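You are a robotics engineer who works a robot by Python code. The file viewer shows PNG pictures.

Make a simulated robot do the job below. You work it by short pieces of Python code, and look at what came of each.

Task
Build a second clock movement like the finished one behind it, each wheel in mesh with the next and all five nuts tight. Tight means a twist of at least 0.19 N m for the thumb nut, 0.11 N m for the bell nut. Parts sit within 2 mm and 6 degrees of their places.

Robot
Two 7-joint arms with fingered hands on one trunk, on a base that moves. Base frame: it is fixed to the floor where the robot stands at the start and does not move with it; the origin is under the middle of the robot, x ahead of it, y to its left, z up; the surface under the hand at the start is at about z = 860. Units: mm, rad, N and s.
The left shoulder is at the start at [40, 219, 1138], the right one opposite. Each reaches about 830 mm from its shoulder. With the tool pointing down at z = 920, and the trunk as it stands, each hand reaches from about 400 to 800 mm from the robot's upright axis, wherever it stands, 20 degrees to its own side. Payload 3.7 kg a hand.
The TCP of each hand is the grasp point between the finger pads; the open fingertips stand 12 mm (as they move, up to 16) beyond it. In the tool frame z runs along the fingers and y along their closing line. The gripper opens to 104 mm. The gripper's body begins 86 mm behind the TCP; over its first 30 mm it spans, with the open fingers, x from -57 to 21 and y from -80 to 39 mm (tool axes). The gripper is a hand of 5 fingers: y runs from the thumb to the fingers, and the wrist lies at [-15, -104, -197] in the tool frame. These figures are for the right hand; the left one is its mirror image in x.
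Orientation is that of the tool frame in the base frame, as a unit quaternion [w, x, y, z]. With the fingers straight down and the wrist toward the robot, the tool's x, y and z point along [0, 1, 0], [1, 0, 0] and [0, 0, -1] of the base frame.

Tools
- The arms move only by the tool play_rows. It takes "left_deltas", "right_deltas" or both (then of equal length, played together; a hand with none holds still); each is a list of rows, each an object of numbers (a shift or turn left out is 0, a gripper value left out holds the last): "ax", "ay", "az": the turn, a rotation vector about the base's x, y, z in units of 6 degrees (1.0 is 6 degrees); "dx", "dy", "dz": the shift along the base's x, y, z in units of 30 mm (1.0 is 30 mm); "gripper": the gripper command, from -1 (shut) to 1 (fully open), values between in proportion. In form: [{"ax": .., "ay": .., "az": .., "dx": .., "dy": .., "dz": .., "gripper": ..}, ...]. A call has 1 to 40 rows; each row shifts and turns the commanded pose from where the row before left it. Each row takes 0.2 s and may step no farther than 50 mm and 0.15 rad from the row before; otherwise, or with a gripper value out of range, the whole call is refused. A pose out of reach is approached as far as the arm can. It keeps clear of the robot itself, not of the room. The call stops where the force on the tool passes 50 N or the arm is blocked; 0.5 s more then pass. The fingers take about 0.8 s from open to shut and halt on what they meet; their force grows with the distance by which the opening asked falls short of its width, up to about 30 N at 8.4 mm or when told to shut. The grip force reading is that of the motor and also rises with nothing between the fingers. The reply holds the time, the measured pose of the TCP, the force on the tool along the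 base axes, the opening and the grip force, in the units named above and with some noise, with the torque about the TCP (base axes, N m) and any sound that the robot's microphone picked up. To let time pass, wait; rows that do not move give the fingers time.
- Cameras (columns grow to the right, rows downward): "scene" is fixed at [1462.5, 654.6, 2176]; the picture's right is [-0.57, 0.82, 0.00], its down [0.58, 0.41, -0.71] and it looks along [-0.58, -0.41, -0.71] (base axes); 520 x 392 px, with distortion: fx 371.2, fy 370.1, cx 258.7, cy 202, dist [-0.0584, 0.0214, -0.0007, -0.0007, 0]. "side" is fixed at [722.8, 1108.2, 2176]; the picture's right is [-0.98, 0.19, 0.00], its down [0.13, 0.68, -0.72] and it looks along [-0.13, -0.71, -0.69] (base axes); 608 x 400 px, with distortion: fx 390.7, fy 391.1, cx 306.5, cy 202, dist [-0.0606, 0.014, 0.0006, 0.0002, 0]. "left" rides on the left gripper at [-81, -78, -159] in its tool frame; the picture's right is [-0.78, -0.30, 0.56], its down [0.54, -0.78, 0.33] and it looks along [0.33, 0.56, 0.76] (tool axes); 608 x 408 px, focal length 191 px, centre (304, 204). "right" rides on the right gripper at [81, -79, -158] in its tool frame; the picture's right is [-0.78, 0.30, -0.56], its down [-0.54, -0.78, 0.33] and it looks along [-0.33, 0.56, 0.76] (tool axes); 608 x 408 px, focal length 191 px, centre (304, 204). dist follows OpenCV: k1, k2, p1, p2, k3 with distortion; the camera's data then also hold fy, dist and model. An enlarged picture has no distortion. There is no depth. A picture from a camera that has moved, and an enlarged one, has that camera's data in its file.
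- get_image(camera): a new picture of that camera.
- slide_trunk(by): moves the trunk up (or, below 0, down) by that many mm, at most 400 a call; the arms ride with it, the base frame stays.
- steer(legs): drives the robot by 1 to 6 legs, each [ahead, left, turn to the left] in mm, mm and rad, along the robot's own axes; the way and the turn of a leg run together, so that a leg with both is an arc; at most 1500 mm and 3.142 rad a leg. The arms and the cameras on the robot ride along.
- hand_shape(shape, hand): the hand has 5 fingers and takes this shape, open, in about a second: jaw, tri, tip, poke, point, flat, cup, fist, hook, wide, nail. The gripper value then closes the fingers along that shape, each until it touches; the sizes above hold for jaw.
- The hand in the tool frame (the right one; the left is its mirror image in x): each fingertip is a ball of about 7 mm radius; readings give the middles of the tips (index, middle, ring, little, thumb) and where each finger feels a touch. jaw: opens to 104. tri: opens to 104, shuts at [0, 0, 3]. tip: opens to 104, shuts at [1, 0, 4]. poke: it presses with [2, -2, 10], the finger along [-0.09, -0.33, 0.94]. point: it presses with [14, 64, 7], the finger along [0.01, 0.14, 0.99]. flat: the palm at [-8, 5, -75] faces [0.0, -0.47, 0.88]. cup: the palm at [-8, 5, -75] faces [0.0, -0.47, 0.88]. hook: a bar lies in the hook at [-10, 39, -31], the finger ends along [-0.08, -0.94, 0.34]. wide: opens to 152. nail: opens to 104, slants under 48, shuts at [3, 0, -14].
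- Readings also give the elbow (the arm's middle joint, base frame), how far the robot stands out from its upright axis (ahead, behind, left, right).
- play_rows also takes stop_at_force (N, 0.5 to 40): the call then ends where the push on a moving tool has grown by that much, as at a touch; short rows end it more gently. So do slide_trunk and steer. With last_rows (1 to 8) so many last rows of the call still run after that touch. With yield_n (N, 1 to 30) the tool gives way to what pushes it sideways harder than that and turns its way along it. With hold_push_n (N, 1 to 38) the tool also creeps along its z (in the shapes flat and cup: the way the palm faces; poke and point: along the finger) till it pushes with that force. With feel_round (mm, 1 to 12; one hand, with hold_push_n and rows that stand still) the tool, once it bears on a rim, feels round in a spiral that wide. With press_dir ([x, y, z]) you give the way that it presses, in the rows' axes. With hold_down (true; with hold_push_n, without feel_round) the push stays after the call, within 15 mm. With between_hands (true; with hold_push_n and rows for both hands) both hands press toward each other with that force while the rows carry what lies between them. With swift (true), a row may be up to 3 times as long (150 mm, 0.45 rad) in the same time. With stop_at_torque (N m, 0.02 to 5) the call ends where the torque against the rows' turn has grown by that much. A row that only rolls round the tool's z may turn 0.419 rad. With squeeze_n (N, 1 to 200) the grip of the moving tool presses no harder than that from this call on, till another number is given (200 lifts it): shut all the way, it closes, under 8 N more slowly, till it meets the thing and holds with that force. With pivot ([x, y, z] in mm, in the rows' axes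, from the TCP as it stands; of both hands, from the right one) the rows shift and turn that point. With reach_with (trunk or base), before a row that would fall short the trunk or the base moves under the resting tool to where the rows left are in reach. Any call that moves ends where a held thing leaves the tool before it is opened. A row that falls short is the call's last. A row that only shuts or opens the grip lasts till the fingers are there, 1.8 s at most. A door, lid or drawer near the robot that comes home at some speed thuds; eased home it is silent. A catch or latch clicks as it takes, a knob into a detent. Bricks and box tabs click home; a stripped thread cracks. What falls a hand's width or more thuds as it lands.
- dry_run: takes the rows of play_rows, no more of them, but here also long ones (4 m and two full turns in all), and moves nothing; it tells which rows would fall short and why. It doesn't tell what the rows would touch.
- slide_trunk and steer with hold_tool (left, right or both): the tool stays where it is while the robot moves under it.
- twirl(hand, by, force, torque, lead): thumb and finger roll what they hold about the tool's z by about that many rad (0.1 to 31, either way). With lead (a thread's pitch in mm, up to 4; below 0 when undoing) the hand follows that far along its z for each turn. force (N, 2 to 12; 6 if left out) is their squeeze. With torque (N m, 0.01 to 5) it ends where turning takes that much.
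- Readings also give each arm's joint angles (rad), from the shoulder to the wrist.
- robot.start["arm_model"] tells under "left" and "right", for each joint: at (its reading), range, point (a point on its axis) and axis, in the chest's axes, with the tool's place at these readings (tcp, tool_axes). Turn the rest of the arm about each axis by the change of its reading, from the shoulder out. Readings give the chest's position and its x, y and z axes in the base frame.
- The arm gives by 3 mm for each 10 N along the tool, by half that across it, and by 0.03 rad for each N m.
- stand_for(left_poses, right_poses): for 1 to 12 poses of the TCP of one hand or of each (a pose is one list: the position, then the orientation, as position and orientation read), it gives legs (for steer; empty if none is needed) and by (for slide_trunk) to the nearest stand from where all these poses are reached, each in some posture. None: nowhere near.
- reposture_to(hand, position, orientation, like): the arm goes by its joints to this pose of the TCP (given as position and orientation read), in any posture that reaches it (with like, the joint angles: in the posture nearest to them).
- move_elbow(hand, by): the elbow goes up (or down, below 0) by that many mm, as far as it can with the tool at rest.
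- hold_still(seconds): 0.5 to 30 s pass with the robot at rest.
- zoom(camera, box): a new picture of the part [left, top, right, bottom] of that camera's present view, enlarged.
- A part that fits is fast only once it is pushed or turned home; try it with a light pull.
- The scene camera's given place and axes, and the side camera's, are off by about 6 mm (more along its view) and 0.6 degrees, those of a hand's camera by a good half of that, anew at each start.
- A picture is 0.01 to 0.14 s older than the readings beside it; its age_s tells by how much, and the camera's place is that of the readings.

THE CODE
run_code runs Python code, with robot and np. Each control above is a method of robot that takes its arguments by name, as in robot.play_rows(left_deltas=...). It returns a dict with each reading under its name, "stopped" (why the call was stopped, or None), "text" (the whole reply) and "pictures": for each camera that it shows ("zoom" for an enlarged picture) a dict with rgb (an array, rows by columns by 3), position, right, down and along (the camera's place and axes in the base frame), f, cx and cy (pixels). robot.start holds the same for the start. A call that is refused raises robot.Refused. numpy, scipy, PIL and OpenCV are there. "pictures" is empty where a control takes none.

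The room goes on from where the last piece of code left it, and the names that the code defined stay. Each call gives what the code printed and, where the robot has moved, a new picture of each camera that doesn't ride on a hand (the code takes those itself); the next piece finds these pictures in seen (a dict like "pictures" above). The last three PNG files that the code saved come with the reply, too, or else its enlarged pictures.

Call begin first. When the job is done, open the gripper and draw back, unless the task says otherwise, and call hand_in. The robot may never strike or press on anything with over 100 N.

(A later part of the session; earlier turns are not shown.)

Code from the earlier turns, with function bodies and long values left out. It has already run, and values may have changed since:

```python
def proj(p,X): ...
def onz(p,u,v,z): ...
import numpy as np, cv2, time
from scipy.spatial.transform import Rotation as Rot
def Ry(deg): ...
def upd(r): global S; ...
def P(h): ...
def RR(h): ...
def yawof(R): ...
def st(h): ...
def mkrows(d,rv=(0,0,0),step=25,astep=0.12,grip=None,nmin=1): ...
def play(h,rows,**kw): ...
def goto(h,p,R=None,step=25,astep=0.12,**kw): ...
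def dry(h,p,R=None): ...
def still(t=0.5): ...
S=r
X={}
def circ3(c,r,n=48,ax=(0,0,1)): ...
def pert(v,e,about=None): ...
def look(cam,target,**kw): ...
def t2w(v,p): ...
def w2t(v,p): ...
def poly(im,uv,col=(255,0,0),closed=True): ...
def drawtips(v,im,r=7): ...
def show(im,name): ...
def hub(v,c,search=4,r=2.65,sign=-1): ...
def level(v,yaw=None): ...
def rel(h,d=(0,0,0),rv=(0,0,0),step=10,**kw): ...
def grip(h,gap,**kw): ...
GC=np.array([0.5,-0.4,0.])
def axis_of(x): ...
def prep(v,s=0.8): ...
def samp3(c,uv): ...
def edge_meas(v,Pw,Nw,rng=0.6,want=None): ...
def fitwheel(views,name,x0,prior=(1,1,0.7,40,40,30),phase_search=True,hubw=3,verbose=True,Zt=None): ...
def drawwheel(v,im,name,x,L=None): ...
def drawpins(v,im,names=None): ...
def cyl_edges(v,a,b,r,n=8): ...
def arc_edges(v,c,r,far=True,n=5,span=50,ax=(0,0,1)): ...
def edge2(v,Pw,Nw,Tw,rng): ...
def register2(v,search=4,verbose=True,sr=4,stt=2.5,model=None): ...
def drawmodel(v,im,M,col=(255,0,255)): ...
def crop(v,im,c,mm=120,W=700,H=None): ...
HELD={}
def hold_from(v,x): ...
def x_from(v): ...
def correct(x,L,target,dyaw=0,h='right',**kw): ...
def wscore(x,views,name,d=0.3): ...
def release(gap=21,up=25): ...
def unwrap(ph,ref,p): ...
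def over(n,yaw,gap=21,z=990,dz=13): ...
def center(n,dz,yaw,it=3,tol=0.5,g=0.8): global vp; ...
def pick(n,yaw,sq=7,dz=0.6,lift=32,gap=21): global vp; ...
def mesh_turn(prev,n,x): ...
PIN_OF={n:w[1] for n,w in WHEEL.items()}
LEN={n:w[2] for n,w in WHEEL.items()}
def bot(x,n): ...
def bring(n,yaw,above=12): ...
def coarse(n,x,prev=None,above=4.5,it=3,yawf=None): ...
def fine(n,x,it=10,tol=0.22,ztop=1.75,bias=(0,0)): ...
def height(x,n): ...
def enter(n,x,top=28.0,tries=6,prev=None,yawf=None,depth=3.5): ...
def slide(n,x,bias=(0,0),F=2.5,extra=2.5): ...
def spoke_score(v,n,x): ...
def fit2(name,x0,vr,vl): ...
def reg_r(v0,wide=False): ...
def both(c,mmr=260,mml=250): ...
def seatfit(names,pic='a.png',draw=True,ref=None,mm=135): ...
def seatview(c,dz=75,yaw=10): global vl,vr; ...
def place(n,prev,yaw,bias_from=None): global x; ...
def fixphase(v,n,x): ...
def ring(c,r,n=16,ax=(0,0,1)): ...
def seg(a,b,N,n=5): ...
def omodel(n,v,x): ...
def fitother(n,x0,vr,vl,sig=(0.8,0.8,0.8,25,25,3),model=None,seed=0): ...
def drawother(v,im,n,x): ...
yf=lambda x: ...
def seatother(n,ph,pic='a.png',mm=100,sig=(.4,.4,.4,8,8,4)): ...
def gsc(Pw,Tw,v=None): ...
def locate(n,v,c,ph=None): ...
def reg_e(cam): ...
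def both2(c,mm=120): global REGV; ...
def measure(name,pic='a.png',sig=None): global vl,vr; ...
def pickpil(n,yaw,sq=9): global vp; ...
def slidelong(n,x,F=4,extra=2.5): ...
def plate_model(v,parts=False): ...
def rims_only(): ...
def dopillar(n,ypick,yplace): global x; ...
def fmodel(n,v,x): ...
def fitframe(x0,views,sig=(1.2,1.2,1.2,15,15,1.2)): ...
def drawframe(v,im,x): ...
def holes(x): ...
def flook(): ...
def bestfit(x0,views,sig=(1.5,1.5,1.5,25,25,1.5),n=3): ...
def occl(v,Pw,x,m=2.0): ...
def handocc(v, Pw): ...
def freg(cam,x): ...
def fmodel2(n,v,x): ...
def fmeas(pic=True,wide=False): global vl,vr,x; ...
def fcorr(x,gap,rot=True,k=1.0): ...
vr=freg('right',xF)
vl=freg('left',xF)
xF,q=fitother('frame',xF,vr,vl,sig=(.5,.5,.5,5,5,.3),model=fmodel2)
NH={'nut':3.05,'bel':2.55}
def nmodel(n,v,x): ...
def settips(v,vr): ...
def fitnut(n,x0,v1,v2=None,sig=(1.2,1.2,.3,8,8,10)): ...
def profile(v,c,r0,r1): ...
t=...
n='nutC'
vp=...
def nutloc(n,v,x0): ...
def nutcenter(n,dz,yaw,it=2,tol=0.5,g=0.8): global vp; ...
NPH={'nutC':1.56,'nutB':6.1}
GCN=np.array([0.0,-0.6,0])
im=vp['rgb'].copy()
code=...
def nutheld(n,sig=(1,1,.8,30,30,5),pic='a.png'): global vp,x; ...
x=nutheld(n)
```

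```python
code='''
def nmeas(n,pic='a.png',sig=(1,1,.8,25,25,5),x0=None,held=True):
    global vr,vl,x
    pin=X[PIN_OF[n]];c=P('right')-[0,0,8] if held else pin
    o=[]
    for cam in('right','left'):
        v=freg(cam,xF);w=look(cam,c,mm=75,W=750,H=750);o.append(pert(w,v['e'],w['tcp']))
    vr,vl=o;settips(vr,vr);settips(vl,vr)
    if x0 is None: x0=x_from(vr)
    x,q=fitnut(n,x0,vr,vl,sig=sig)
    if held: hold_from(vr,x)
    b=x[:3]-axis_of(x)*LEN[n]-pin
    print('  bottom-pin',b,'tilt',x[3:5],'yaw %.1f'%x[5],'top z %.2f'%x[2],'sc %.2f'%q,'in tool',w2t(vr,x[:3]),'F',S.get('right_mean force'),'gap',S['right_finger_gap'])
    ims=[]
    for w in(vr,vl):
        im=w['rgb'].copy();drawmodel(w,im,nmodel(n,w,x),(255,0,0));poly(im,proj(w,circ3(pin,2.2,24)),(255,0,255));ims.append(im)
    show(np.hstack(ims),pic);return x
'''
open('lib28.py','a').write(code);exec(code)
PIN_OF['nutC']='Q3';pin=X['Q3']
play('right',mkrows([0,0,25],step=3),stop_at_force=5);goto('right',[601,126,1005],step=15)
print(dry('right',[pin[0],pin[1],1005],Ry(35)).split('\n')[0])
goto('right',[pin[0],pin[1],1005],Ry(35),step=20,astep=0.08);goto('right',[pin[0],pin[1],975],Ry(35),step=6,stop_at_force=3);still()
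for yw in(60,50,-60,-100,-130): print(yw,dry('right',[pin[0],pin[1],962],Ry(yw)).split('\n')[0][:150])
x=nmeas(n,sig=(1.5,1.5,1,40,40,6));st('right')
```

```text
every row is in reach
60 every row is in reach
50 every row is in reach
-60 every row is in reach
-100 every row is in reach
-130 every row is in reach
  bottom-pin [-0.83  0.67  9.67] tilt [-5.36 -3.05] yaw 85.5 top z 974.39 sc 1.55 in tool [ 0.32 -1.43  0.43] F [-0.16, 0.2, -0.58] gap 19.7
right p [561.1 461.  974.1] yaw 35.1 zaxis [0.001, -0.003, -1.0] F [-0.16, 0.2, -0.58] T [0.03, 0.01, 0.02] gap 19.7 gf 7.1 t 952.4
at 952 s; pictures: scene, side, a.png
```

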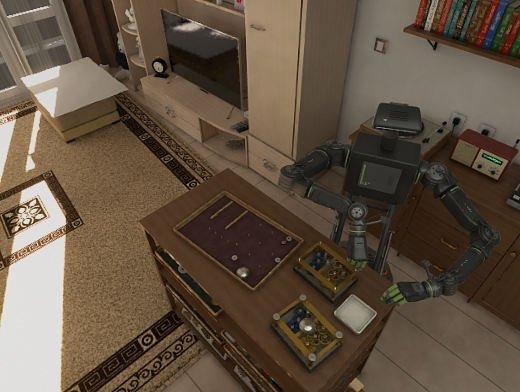

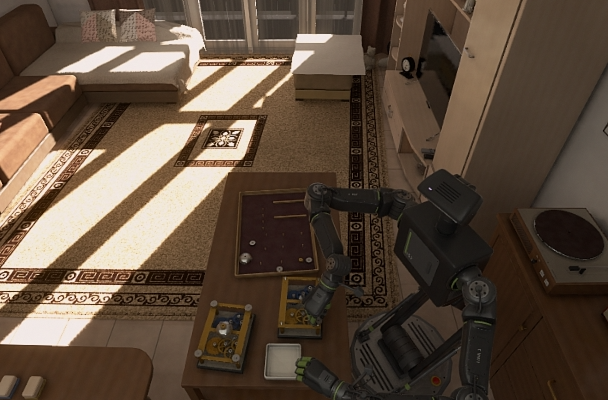

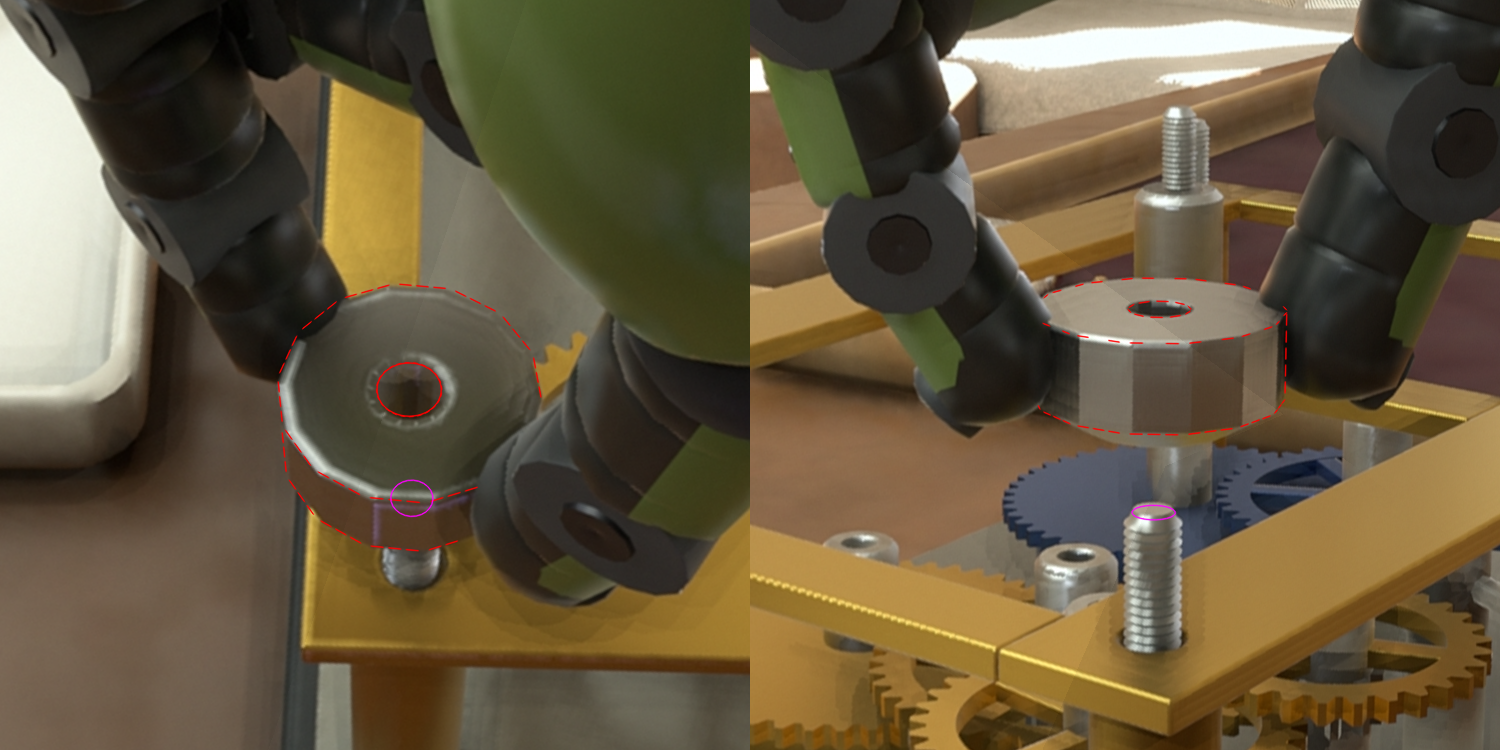

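```python
code='''
def nb(x,n): return x[:3]-axis_of(x)*LEN[n]-X[PIN_OF[n]]
def nalign(n,above=2.5,it=4,tol=0.4,dyaw=0):
    global x
    for i in range(it):
        b=nb(x,n);tl=np.linalg.norm(x[3:5])
        if np.linalg.norm(b[:2])<tol and abs(b[2]-above)<1.0 and tl<20 and not dyaw: break
        rv=np.r_[-x[3:5]/1000*(tl>10),0];M=Rot.from_rotvec([0,0,np.radians(dyaw)])*Rot.from_rotvec(rv);rv=M.as_rotvec();M=M.as_matrix();dyaw=0
        tcp=vr['pt'];d=X[PIN_OF[n]]+[0,0,above]-(tcp+M@(X[PIN_OF[n]]+b-tcp))
        if np.linalg.norm(d[:2])<1: d[:2]*=0.8
        play('right',mkrows(d,rv,1.5,0.06,nmin=2),stop_at_force=2.5);still();x=nmeas(n)
    return x
'''
open('lib28.py','a').write(code);exec(code)
x=nalign(n,above=5,it=1,dyaw=21);x=nalign(n,2.5)
b=nb(x,n);play('right',mkrows(np.r_[-b[:2]*.7,-1],step=0.5)+mkrows([0,0,-b[2]-5],step=0.35),stop_at_force=1.5);still();x=nmeas(n);st('right')
```

```text
bottom-pin [0.15 1.29 6.44] tilt [-0.65  3.74] yaw 108.1 top z 971.15 sc 1.66 in tool [ 0.9  -1.71 -0.3 ] F [-0.03, 0.0, -0.41] gap 20.4
  bottom-pin [-0.11 -0.14  2.48] tilt [14.51 -1.49] yaw 105.3 top z 967.20 sc 1.63 in tool [ 1.42 -1.88 -0.04] F [-0.03, -0.09, -0.3] gap 19.9
  bottom-pin [-0.11  0.19 -6.1 ] tilt [-23.35  21.38] yaw 106.2 top z 958.61 sc 1.64 in tool [ 0.71 -0.74 -0.09] F [-0.39, -0.62, -0.16] gap 19.2
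right p [561.3 459.9 958.7] yaw 55.8 zaxis [0.003, -0.003, -1.0] F [-0.39, -0.62, -0.16] T [0.01, 0.02, 0.01] gap 19.2 gf 6.7 t 962.1
at 962 s; pictures: scene, side, a.png
```

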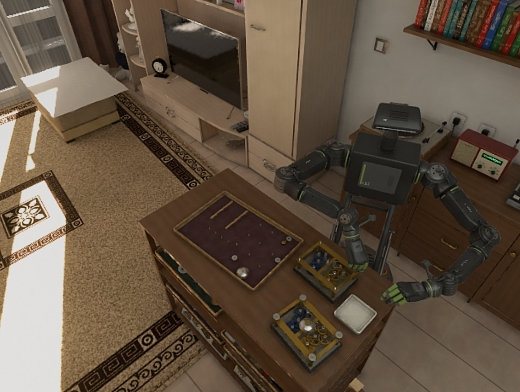

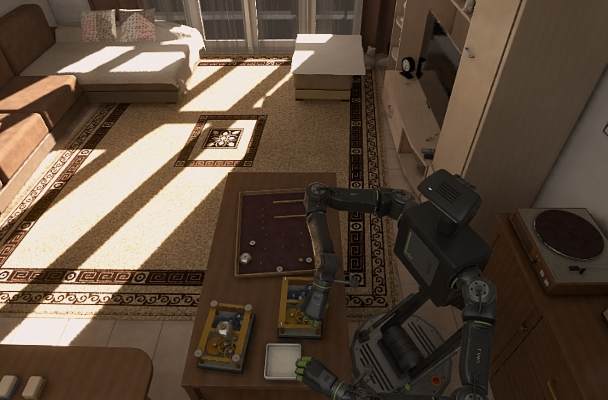

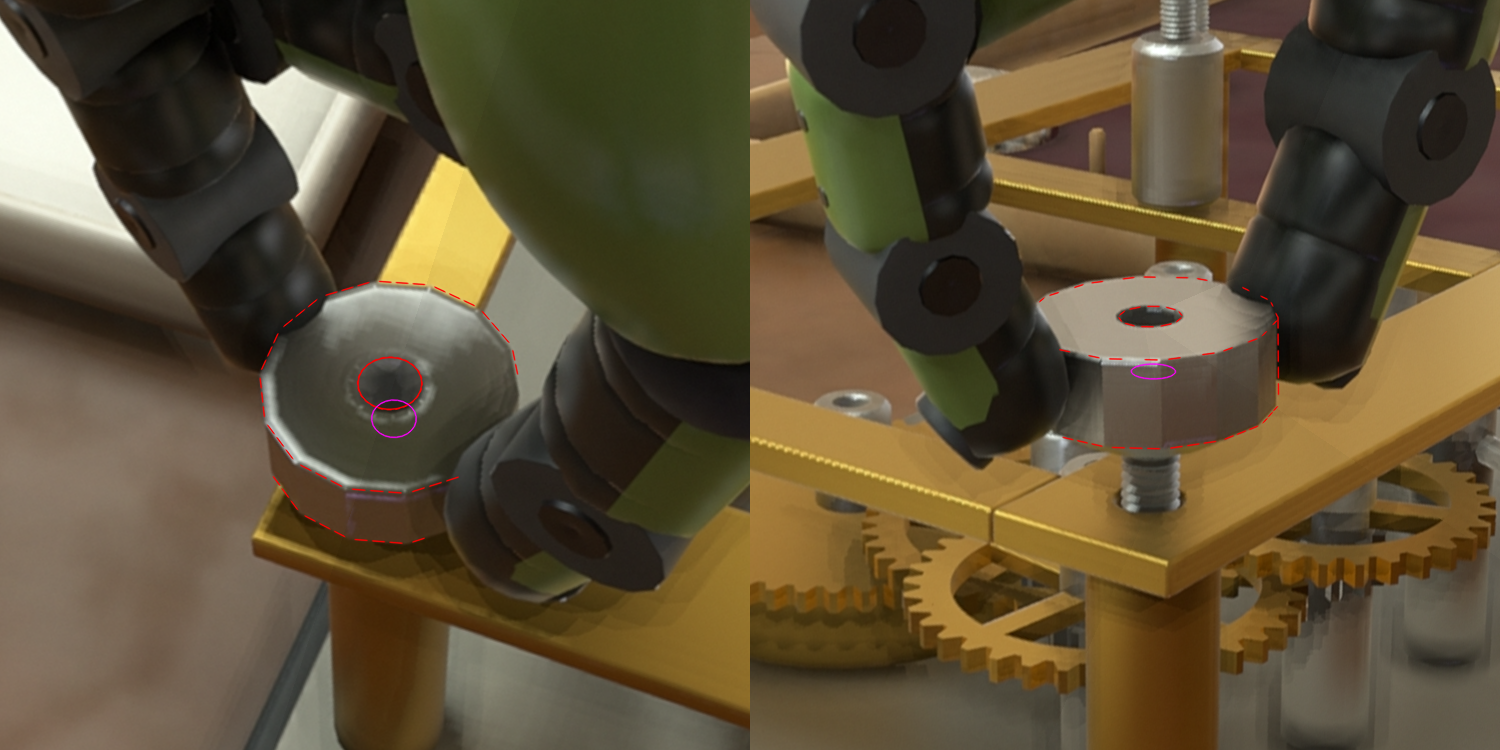

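```python
play('right',mkrows([0,0,-8],step=0.35),stop_at_force=1.5);still();x=nmeas(n);st('right')
```

```text
STOPPED: stopped in row 12 (right hand): the force on the tool changed by as much as was asked; the commanded pose now lies on the row's line, as far along as the tool got
  >> stopped in row 12 (right hand): the force on the tool changed by as much as was asked; the commanded pose now lies on the row's line, as far along as the tool got
  bottom-pin [-0.02 -0.02 -9.94] tilt [-2.71 16.54] yaw 106.9 top z 954.78 sc 1.70 in tool [ 0.56 -1.1   0.21] F [0.31, -0.26, -1.52] gap 19.0
right p [562.1 459.8 954.8] yaw 55.8 zaxis [0.003, -0.003, -1.0] F [0.31, -0.26, -1.52] T [-0.01, 0.02, 0.01] gap 19.0 gf 7.2 t 965.6
at 966 s; pictures: scene, side, a.png
```

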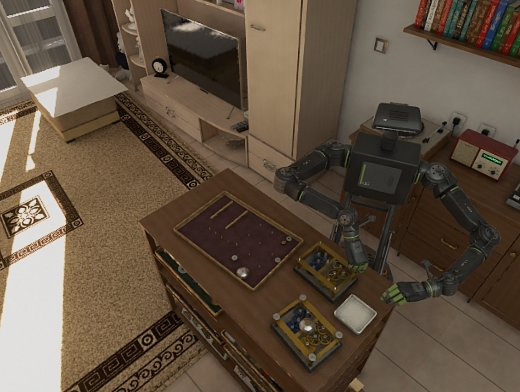

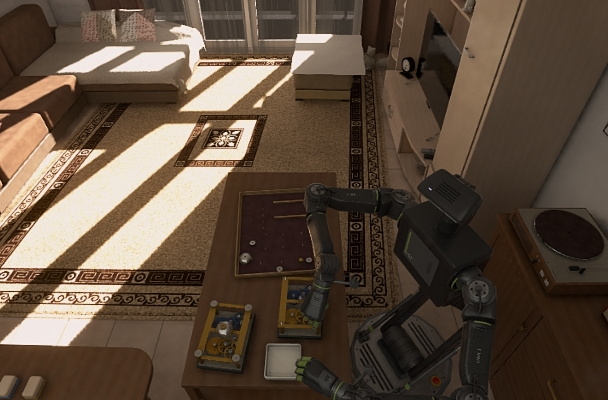

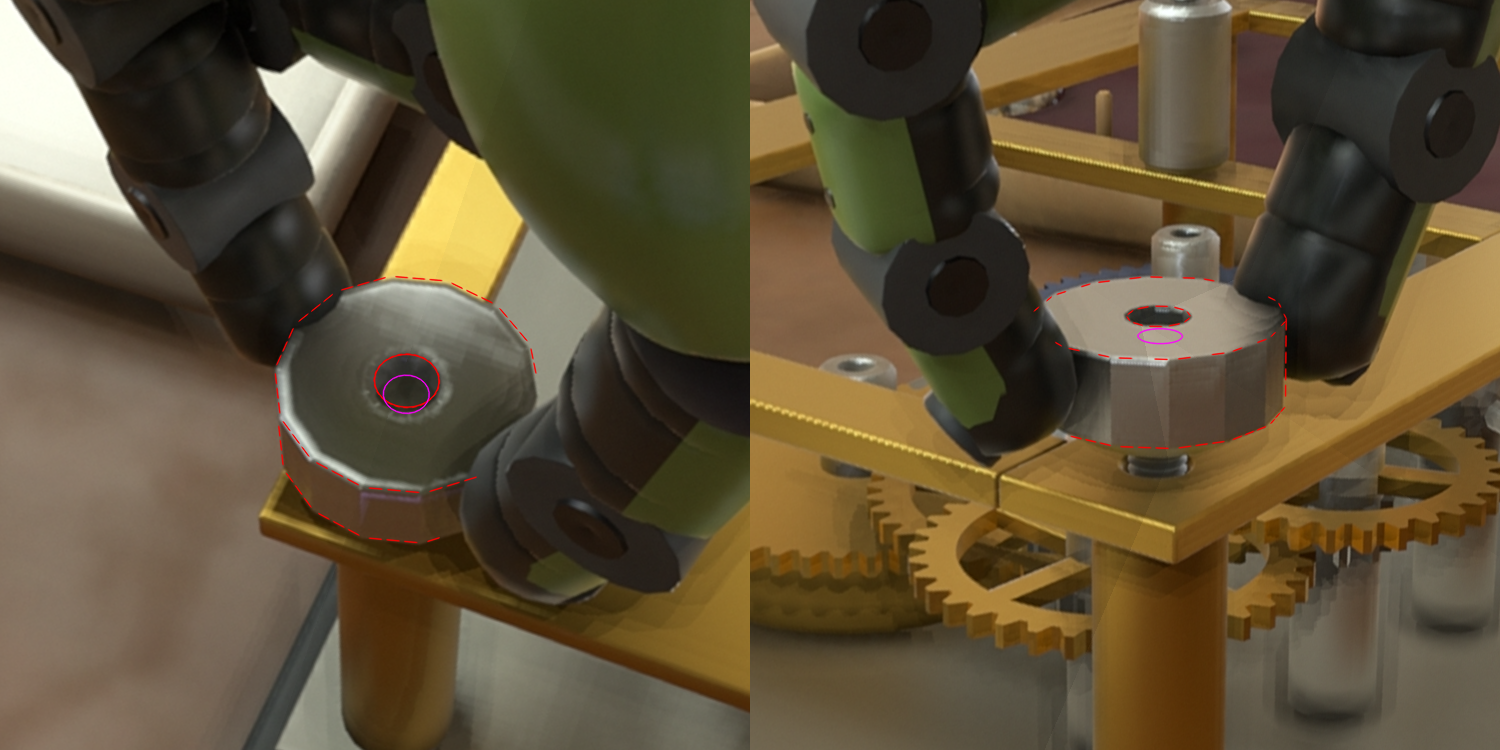

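```python
play('right',mkrows([0,0,0],[0,0,-np.radians(21)],astep=0.06),stop_at_force=4);still();x=nmeas(n,pic='b.png')
r=upd(robot.twirl(hand='right',by=6.28,force=6,torque=0.1,lead=1.0));print([ (k,r[k]) for k in r if not k.startswith(('left','right')) and k not in('text','pictures')])
still();st('right');print(S['right_fingertips']);x0=x.copy();x0[2]-=1;x=nmeas(n,x0=x0,sig=(.3,.3,1,10,10,10))
```

```text
bottom-pin [  0.    -0.04 -10.01] tilt [0.78 5.04] yaw 87.6 top z 954.71 sc 1.59 in tool [ 0.56 -0.61  0.84] F [0.41, 1.72, -1.59] gap 18.6
  >> fingers rolled: 6.318
  >> strokes: 10
[('stopped', None), ('time', 988.3), ('trunk travel left (down, up)', [-377.0, 94.0]), ('robot x, y, heading', [88.2, 335.7, 0.244]), ('stands out', [649.0, 358.0, 521.0, 393.0]), ('chest position', [89.2, 338.4, 1139.0]), ('chest axes', [[0.97, 0.2431, -0.0027], [-0.2431, 0.97, -0.001], [0.0023, 0.0016, 1.0]]), ('fingers rolled', 6.318), ('strokes', 10)]
right p [560.7 459.2 953.9] yaw 35.0 zaxis [-0.0, -0.004, -1.0] F [0.03, 0.27, -0.08] T [-0.03, -0.01, -0.01] gap 27.5 gf 0.0 t 988.9
[[0.1, 22.0, 4.5], [-8.1, -3.7, -46.7], [-24.9, -7.2, -54.4], [-35.4, -7.6, -61.4], [-0.4, -21.9, 3.1]]
  bottom-pin [  0.04  -0.04 -11.51] tilt [4.63 6.16] yaw 82.9 top z 953.20 sc 1.70 in tool [ 0.08 -0.5   1.58] F [0.03, 0.27, -0.08] gap 27.5
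at 989 s; pictures: scene, side, b.png, a.png
```

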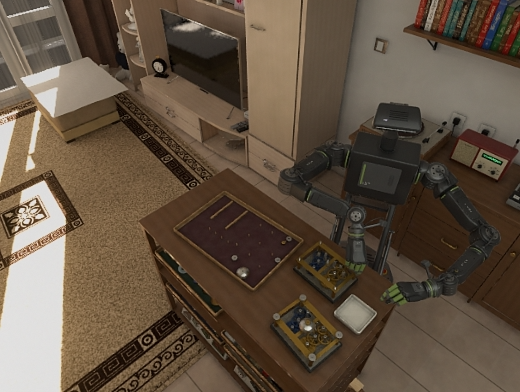

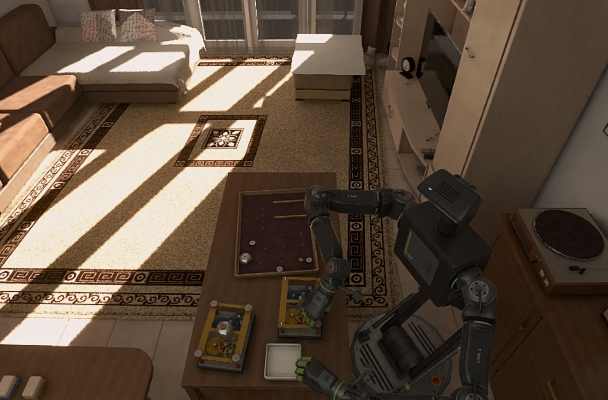

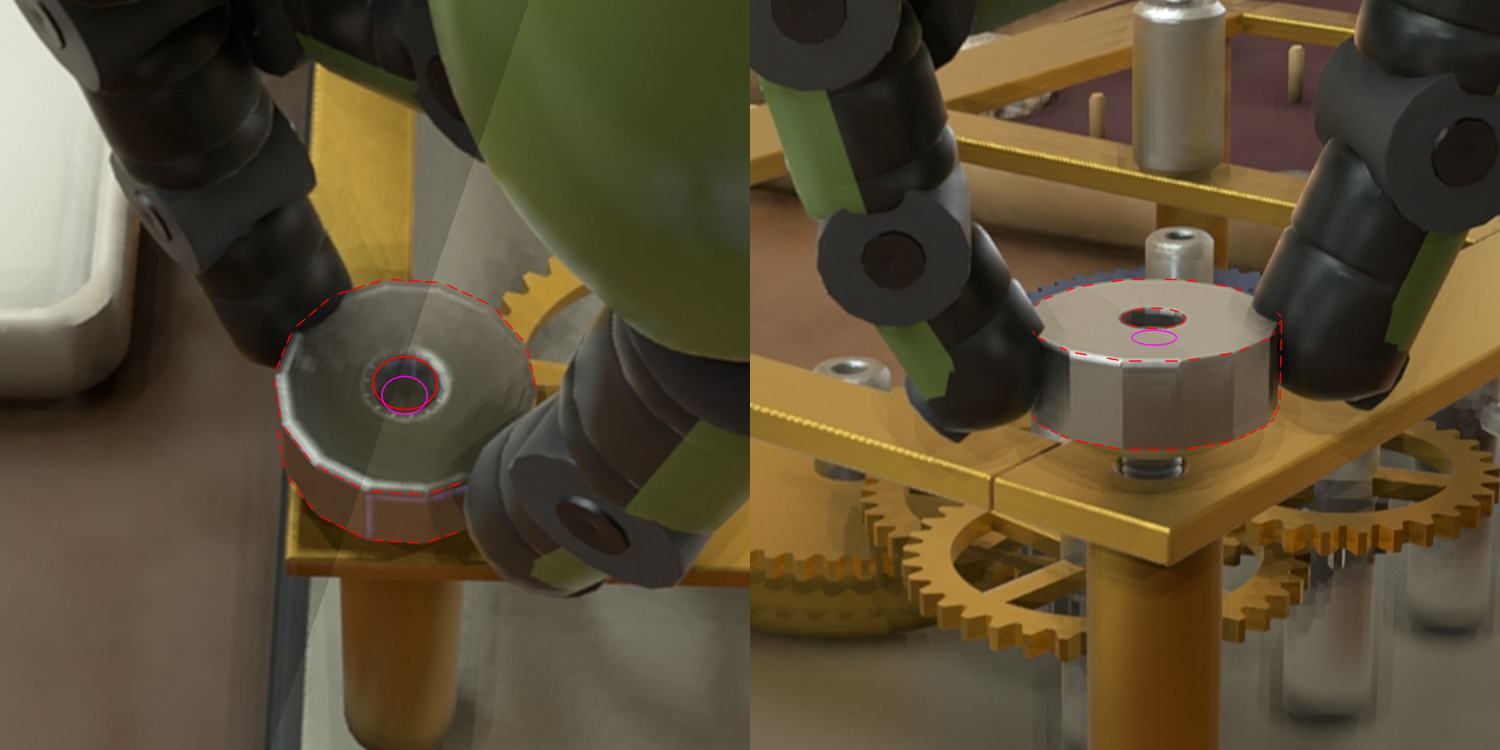

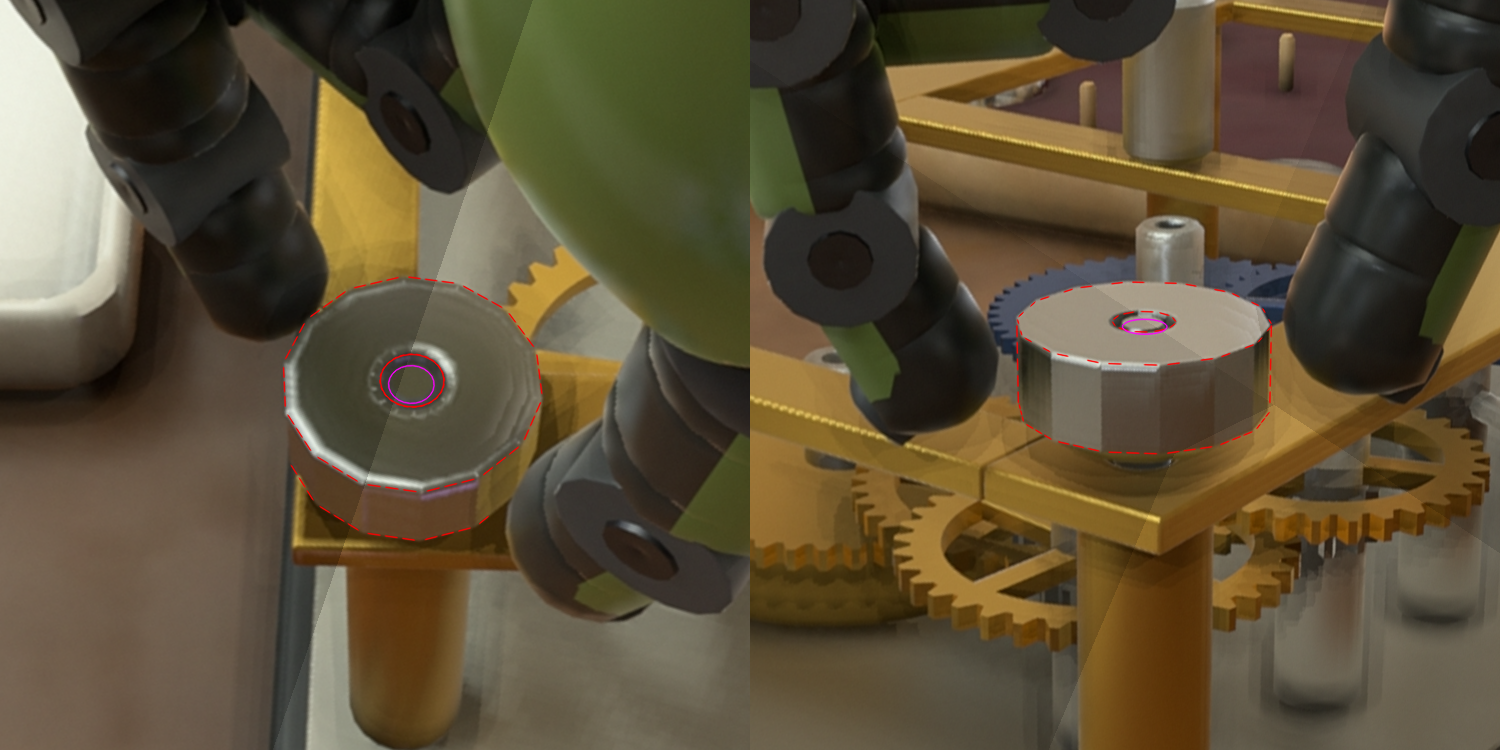

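```python
rel('right',[0,0,-1.5],step=.5,stop_at_force=3)
r=upd(robot.twirl(hand='right',by=15,force=6,torque=0.1,lead=1.25))
still();st('right');print(S['right_fingertips']);x0=x.copy();x0[2]=951;x=nmeas(n,x0=x0,sig=(.3,.3,1,10,10,10))
```

```text
STOPPED: the twist at the wrist rose to the torque asked for
  >> fingers rolled: 13.055
  >> strokes: 19
  >> stopped: the twist at the wrist rose to the torque asked for
right p [563.2 459.2 951.6] yaw -1.8 zaxis [0.004, 0.004, -1.0] F [0.16, 0.01, 0.47] T [-0.01, 0.0, 0.02] gap 28.2 gf 0.0 t 1042.3
[[1.4, 18.8, 3.6], [-7.4, -2.3, -59.5], [-24.7, -3.3, -65.9], [-37.1, -4.7, -69.6], [-2.5, -22.8, 2.8]]
  bottom-pin [  0.12   0.43 -13.9 ] tilt [0.51 3.56] yaw 89.8 top z 950.81 sc 1.75 in tool [ 1.17 -2.77 -0.81] F [0.16, 0.01, 0.47] gap 28.2
at 1042 s; pictures: scene, side, a.png
```

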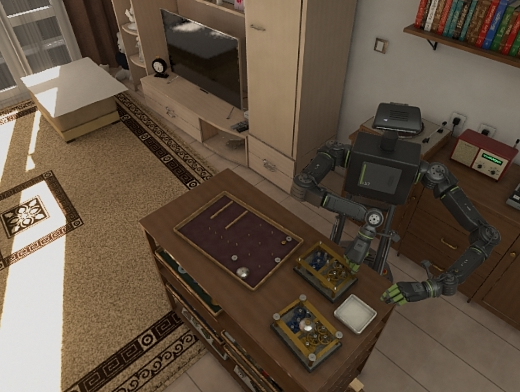

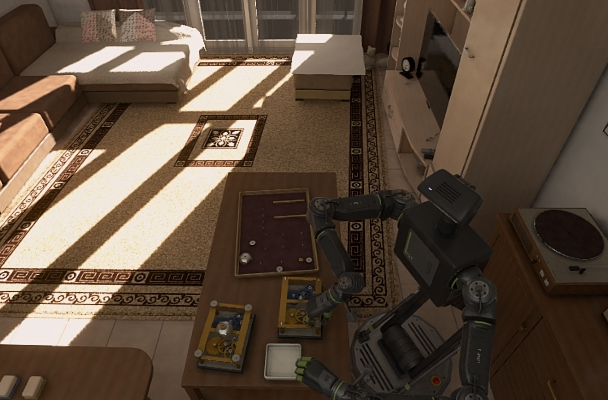

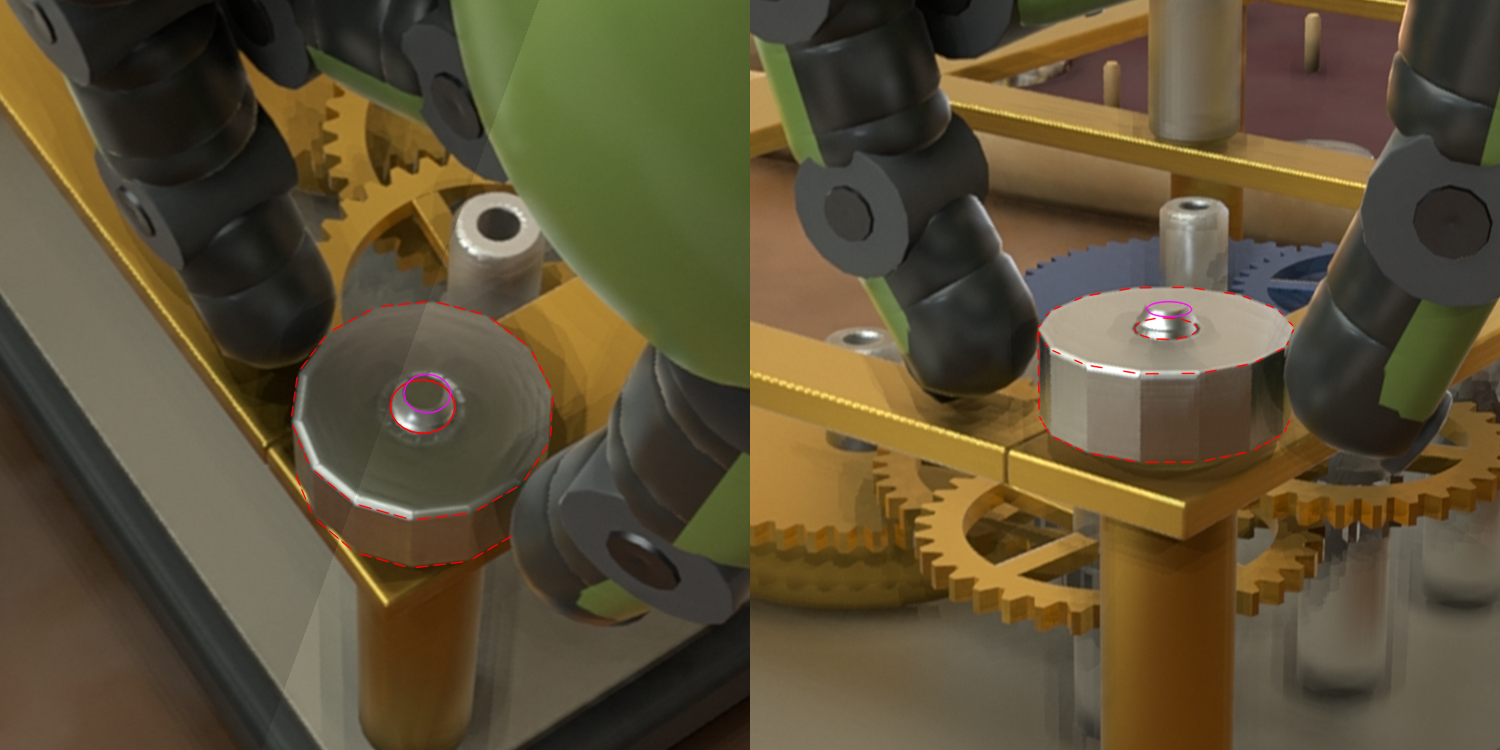

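```python
code='''
def tq(k=4):
    T=[];F=[]
    for i in range(k): r=robot.hold_still(seconds=0.5);globals()['S']=r;T.append(r['right_ft_torque']);F.append(r['right_mean force'])
    return np.mean(T,0),np.mean(F,0)
def onnut(n,yaw,cz=0.0,gap=34,it=3,tol=0.45):
    """centre the open pinch on a nut that sits on its post, tips on two flats"""
    global x
    for i in range(it+1):
        yw=yaw if i==0 and False else x[5]+np.round((yaw-x[5])/(180/7))*180/7
        rv=level(vr,yw);c=np.r_[x[:2],x[2]];d=c-(vr['pt']+Ry(yw)@np.array([0.2,-1.0,cz]))
        if i and np.linalg.norm(d[:2])<tol and abs(d[2])<0.6 or i==it: break
        play('right',mkrows(d*(0.8 if np.linalg.norm(d)<1.2 else 1),rv if np.linalg.norm(rv)>0.01 else (0,0,0),1.5,0.07,nmin=2),stop_at_force=3);still();x=nmeas(n,x0=x,sig=(.3,.3,.3,4,4,3))
    return x
'''
open('lib28.py','a').write(code);exec(code)
rel('right',[0,0,2],step=1);grip('right',35);still();x=nmeas(n,x0=x,sig=(.3,.3,.3,4,4,3))
x=onnut(n,40);T0,F0=tq(6);print('bias',T0,F0)
grip('right',0,squeeze_n=18);still(0.8);st('right');print(S['right_fingertips'],S.get('right_touch'),tq())
x=nmeas(n,x0=x,sig=(.3,.3,.3,4,4,3))
```

```text
bottom-pin [  0.14   0.41 -13.94] tilt [-0.3   3.82] yaw 89.7 top z 950.78 sc 1.73 in tool [ 0.5  -2.74  1.  ] F [0.16, 0.03, 0.09] gap 35.6
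  bottom-pin [  0.15   0.06 -14.13] tilt [-2.09  3.81] yaw 90.0 top z 950.58 sc 1.74 in tool [-0.85 -0.87  1.82] F [-0.08, 0.2, 0.17] gap 35.6
  bottom-pin [  0.15   0.05 -14.08] tilt [-1.87  4.38] yaw 90.2 top z 950.64 sc 1.74 in tool [ 0.05 -0.39 -0.46] F [0.13, 0.04, 0.0] gap 35.6
  bottom-pin [  0.14   0.06 -14.09] tilt [-2.07  4.53] yaw 90.4 top z 950.63 sc 1.77 in tool [-0.19 -1.02 -0.61] F [0.13, 0.09, 0.3] gap 35.6
bias [-0.   -0.01  0.01] [-0.04 -0.11 -0.09]
right p [561.4 460.4 948.7] yaw 38.8 zaxis [0.001, 0.002, -1.0] F [0.87, 1.16, -0.24] T [0.03, -0.04, -0.03] gap 17.9 gf 17.8 t 1054.9
[[0.5, 16.8, 4.0], [-9.0, -2.6, -57.3], [-24.9, -5.2, -64.8], [-35.6, -5.1, -69.6], [0.1, -16.7, 2.9]] [[1.0, 12.0, 3.8], None, None, None, [0.6, -12.1, 3.5]] (array([ 0.01, -0.04, -0.04]), array([1.08, 1.21, 0.08]))
  bottom-pin [  0.05   0.06 -14.01] tilt [-3.77  8.67] yaw 90.0 top z 950.70 sc 1.64 in tool [ 0.2  -0.98 -0.63] F [1.05, 1.12, 0.19] gap 17.9
at 1057 s; pictures: scene, side, a.png
```

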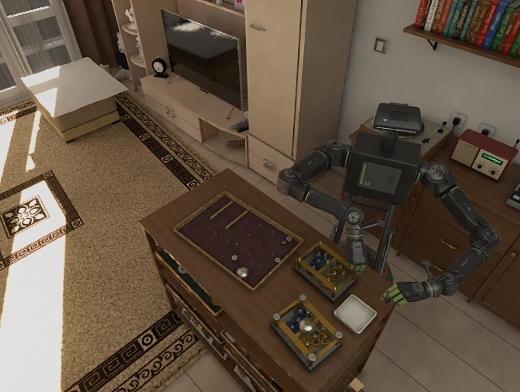

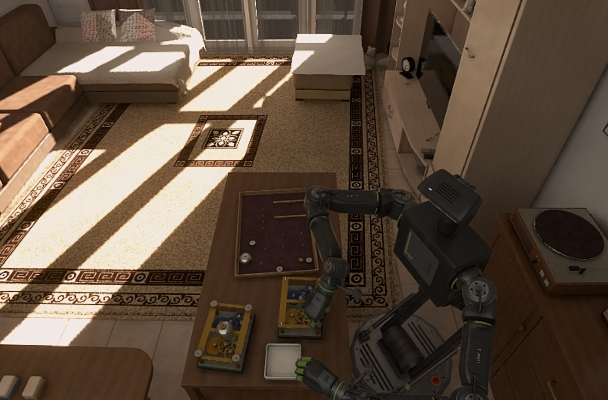

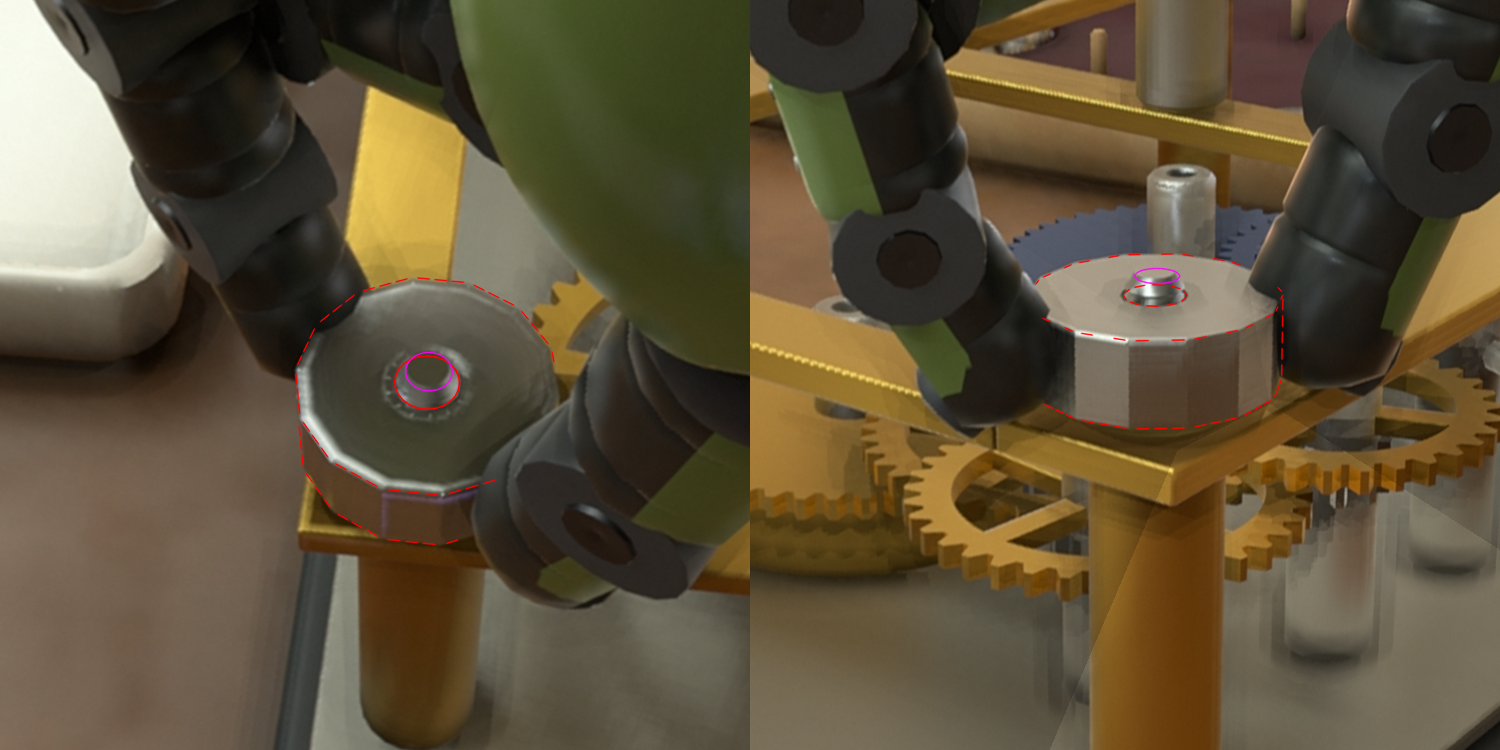

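```python
def ray(v,u,w):
    d=v['along']+v['right']*(u-v['cx'])/v['f']+v['down']*(w-v['cy'])/v['f'];return d/np.linalg.norm(d)
for u,w in((225,434),(618,391),(238,427),(570,388)):
    d=ray(vl,u,w);N=vr['Rt'][:,0];s=((vr['pt']-vl['position'])@N)/(d@N);p=vl['position']+s*d;print(p,w2t(vr,p))
print(vr['pt'])
show(crop(vl,vl['rgb'],X['Q3']-[0,0,8],mm=62,W=1200,H=700),'a.png')
```

```text
[574.12 471.91 937.65] [-0.   17.31 12.43]
[542.09 446.14 938.05] [ -0.   -23.8   12.01]
[573.09 471.08 938.27] [-0.   15.99 11.82]
[546.16 449.41 938.91] [ -0.   -18.58  11.15]
[560.64 461.05 950.07]
at 1057 s; pictures: a.png
```

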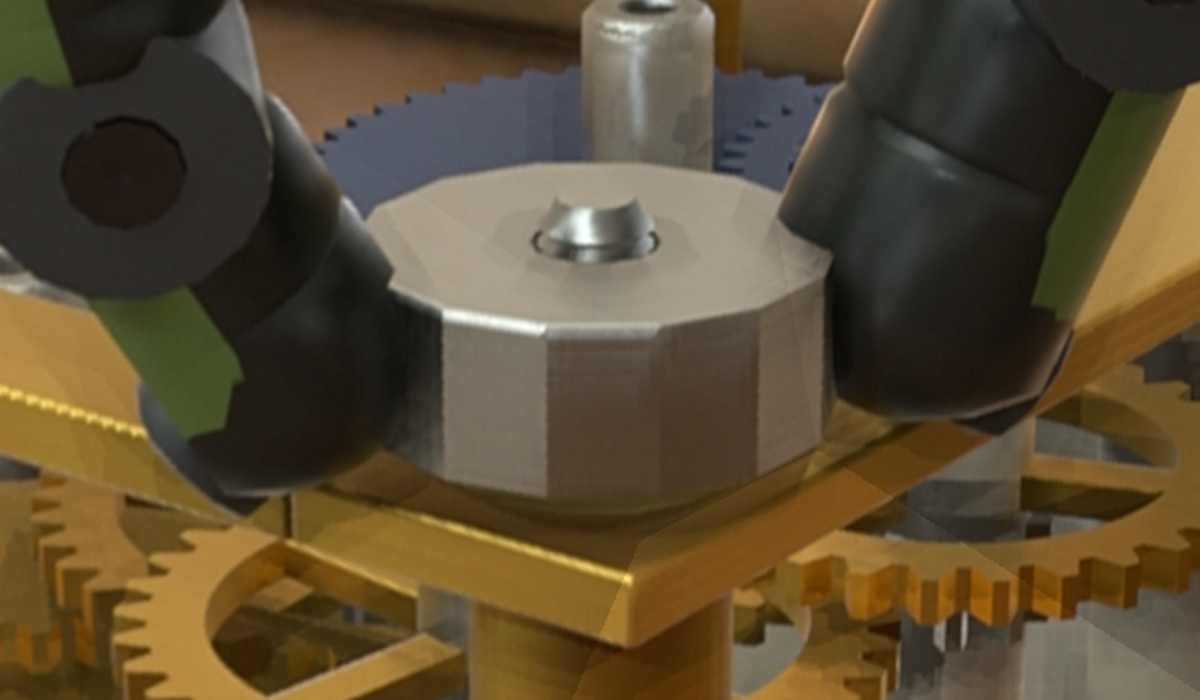

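```python
grip('right',33);still();x=nmeas(n,x0=x,sig=(.3,.3,.3,4,4,3));x=onnut(n,40,cz=1.2)
grip('right',0,squeeze_n=18);still(0.8);x=nmeas(n,x0=x,sig=(.3,.3,.3,4,4,3));print(S['right_fingertips'],S.get('right_touch'))
for i in range(7):
    play('right',mkrows([0,0,0],[0,0,-np.radians(3)],astep=0.02),stop_at_force=8);T,F=tq(3)
    print(i,'yaw %.1f'%yawof(RR('right')),'Tz %.3f'%T[2],'F',F,'gap',S['right_finger_gap'],'gf',S['right_finger_force'],S['right_fingertips'][0],S['right_fingertips'][4])
    if T[2]>0.17: break
x=nmeas(n,x0=x,sig=(.3,.3,.3,4,4,6));print(S.get('right_touch'))
```

```text
bottom-pin [  0.14  -0.05 -14.14] tilt [-2.28  7.76] yaw 89.9 top z 950.58 sc 1.76 in tool [ 0.22 -0.57 -0.36] F [-0.27, 0.28, -0.07] gap 33.3
  bottom-pin [  0.08   0.16 -14.01] tilt [-2.83  7.01] yaw 89.4 top z 950.70 sc 1.73 in tool [ 0.29 -1.4   1.24] F [0.16, -0.5, 0.36] gap 33.3
  bottom-pin [ -0.08   0.1  -14.05] tilt [-5.24 13.92] yaw 90.0 top z 950.66 sc 1.57 in tool [ 0.38 -1.72  1.12] F [1.4, 0.54, 0.02] gap 17.7
[[0.1, 15.1, 4.7], [-8.1, -3.2, -58.3], [-25.0, -6.1, -65.4], [-36.5, -5.8, -70.2], [-0.3, -18.0, 3.2]] [[1.5, 12.4, 3.4], None, None, None, [0.0, -12.9, 2.6]]
0 yaw 36.0 Tz -0.007 F [-1.15  1.5   0.  ] gap 16.9 gf 18.2 [1.4, 15.2, 3.9] [-0.3, -18.0, 3.2]
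1 yaw 33.3 Tz 0.010 F [ 0.39 -0.73  0.21] gap 17.1 gf 17.7 [2.2, 15.5, 4.3] [-0.3, -18.0, 3.2]
2 yaw 30.2 Tz 0.117 F [ 2.71 -0.32  0.08] gap 17.0 gf 17.9 [2.2, 15.5, 4.3] [-0.3, -18.0, 3.2]
3 yaw 27.3 Tz 0.177 F [ 2.67 -0.81  0.01] gap 17.1 gf 17.8 [0.7, 15.0, 3.6] [1.7, -18.4, 3.0]
  bottom-pin [ -0.26   0.1  -14.04] tilt [-5.97 15.3 ] yaw 85.5 top z 950.67 sc 1.59 in tool [ 1.17 -1.42  1.07] F [2.62, -1.06, -0.26] gap 17.1
[[0.7, 12.5, 3.5], None, None, None, [1.8, -12.3, 3.0]]
at 1072 s; pictures: scene, side, a.png
```

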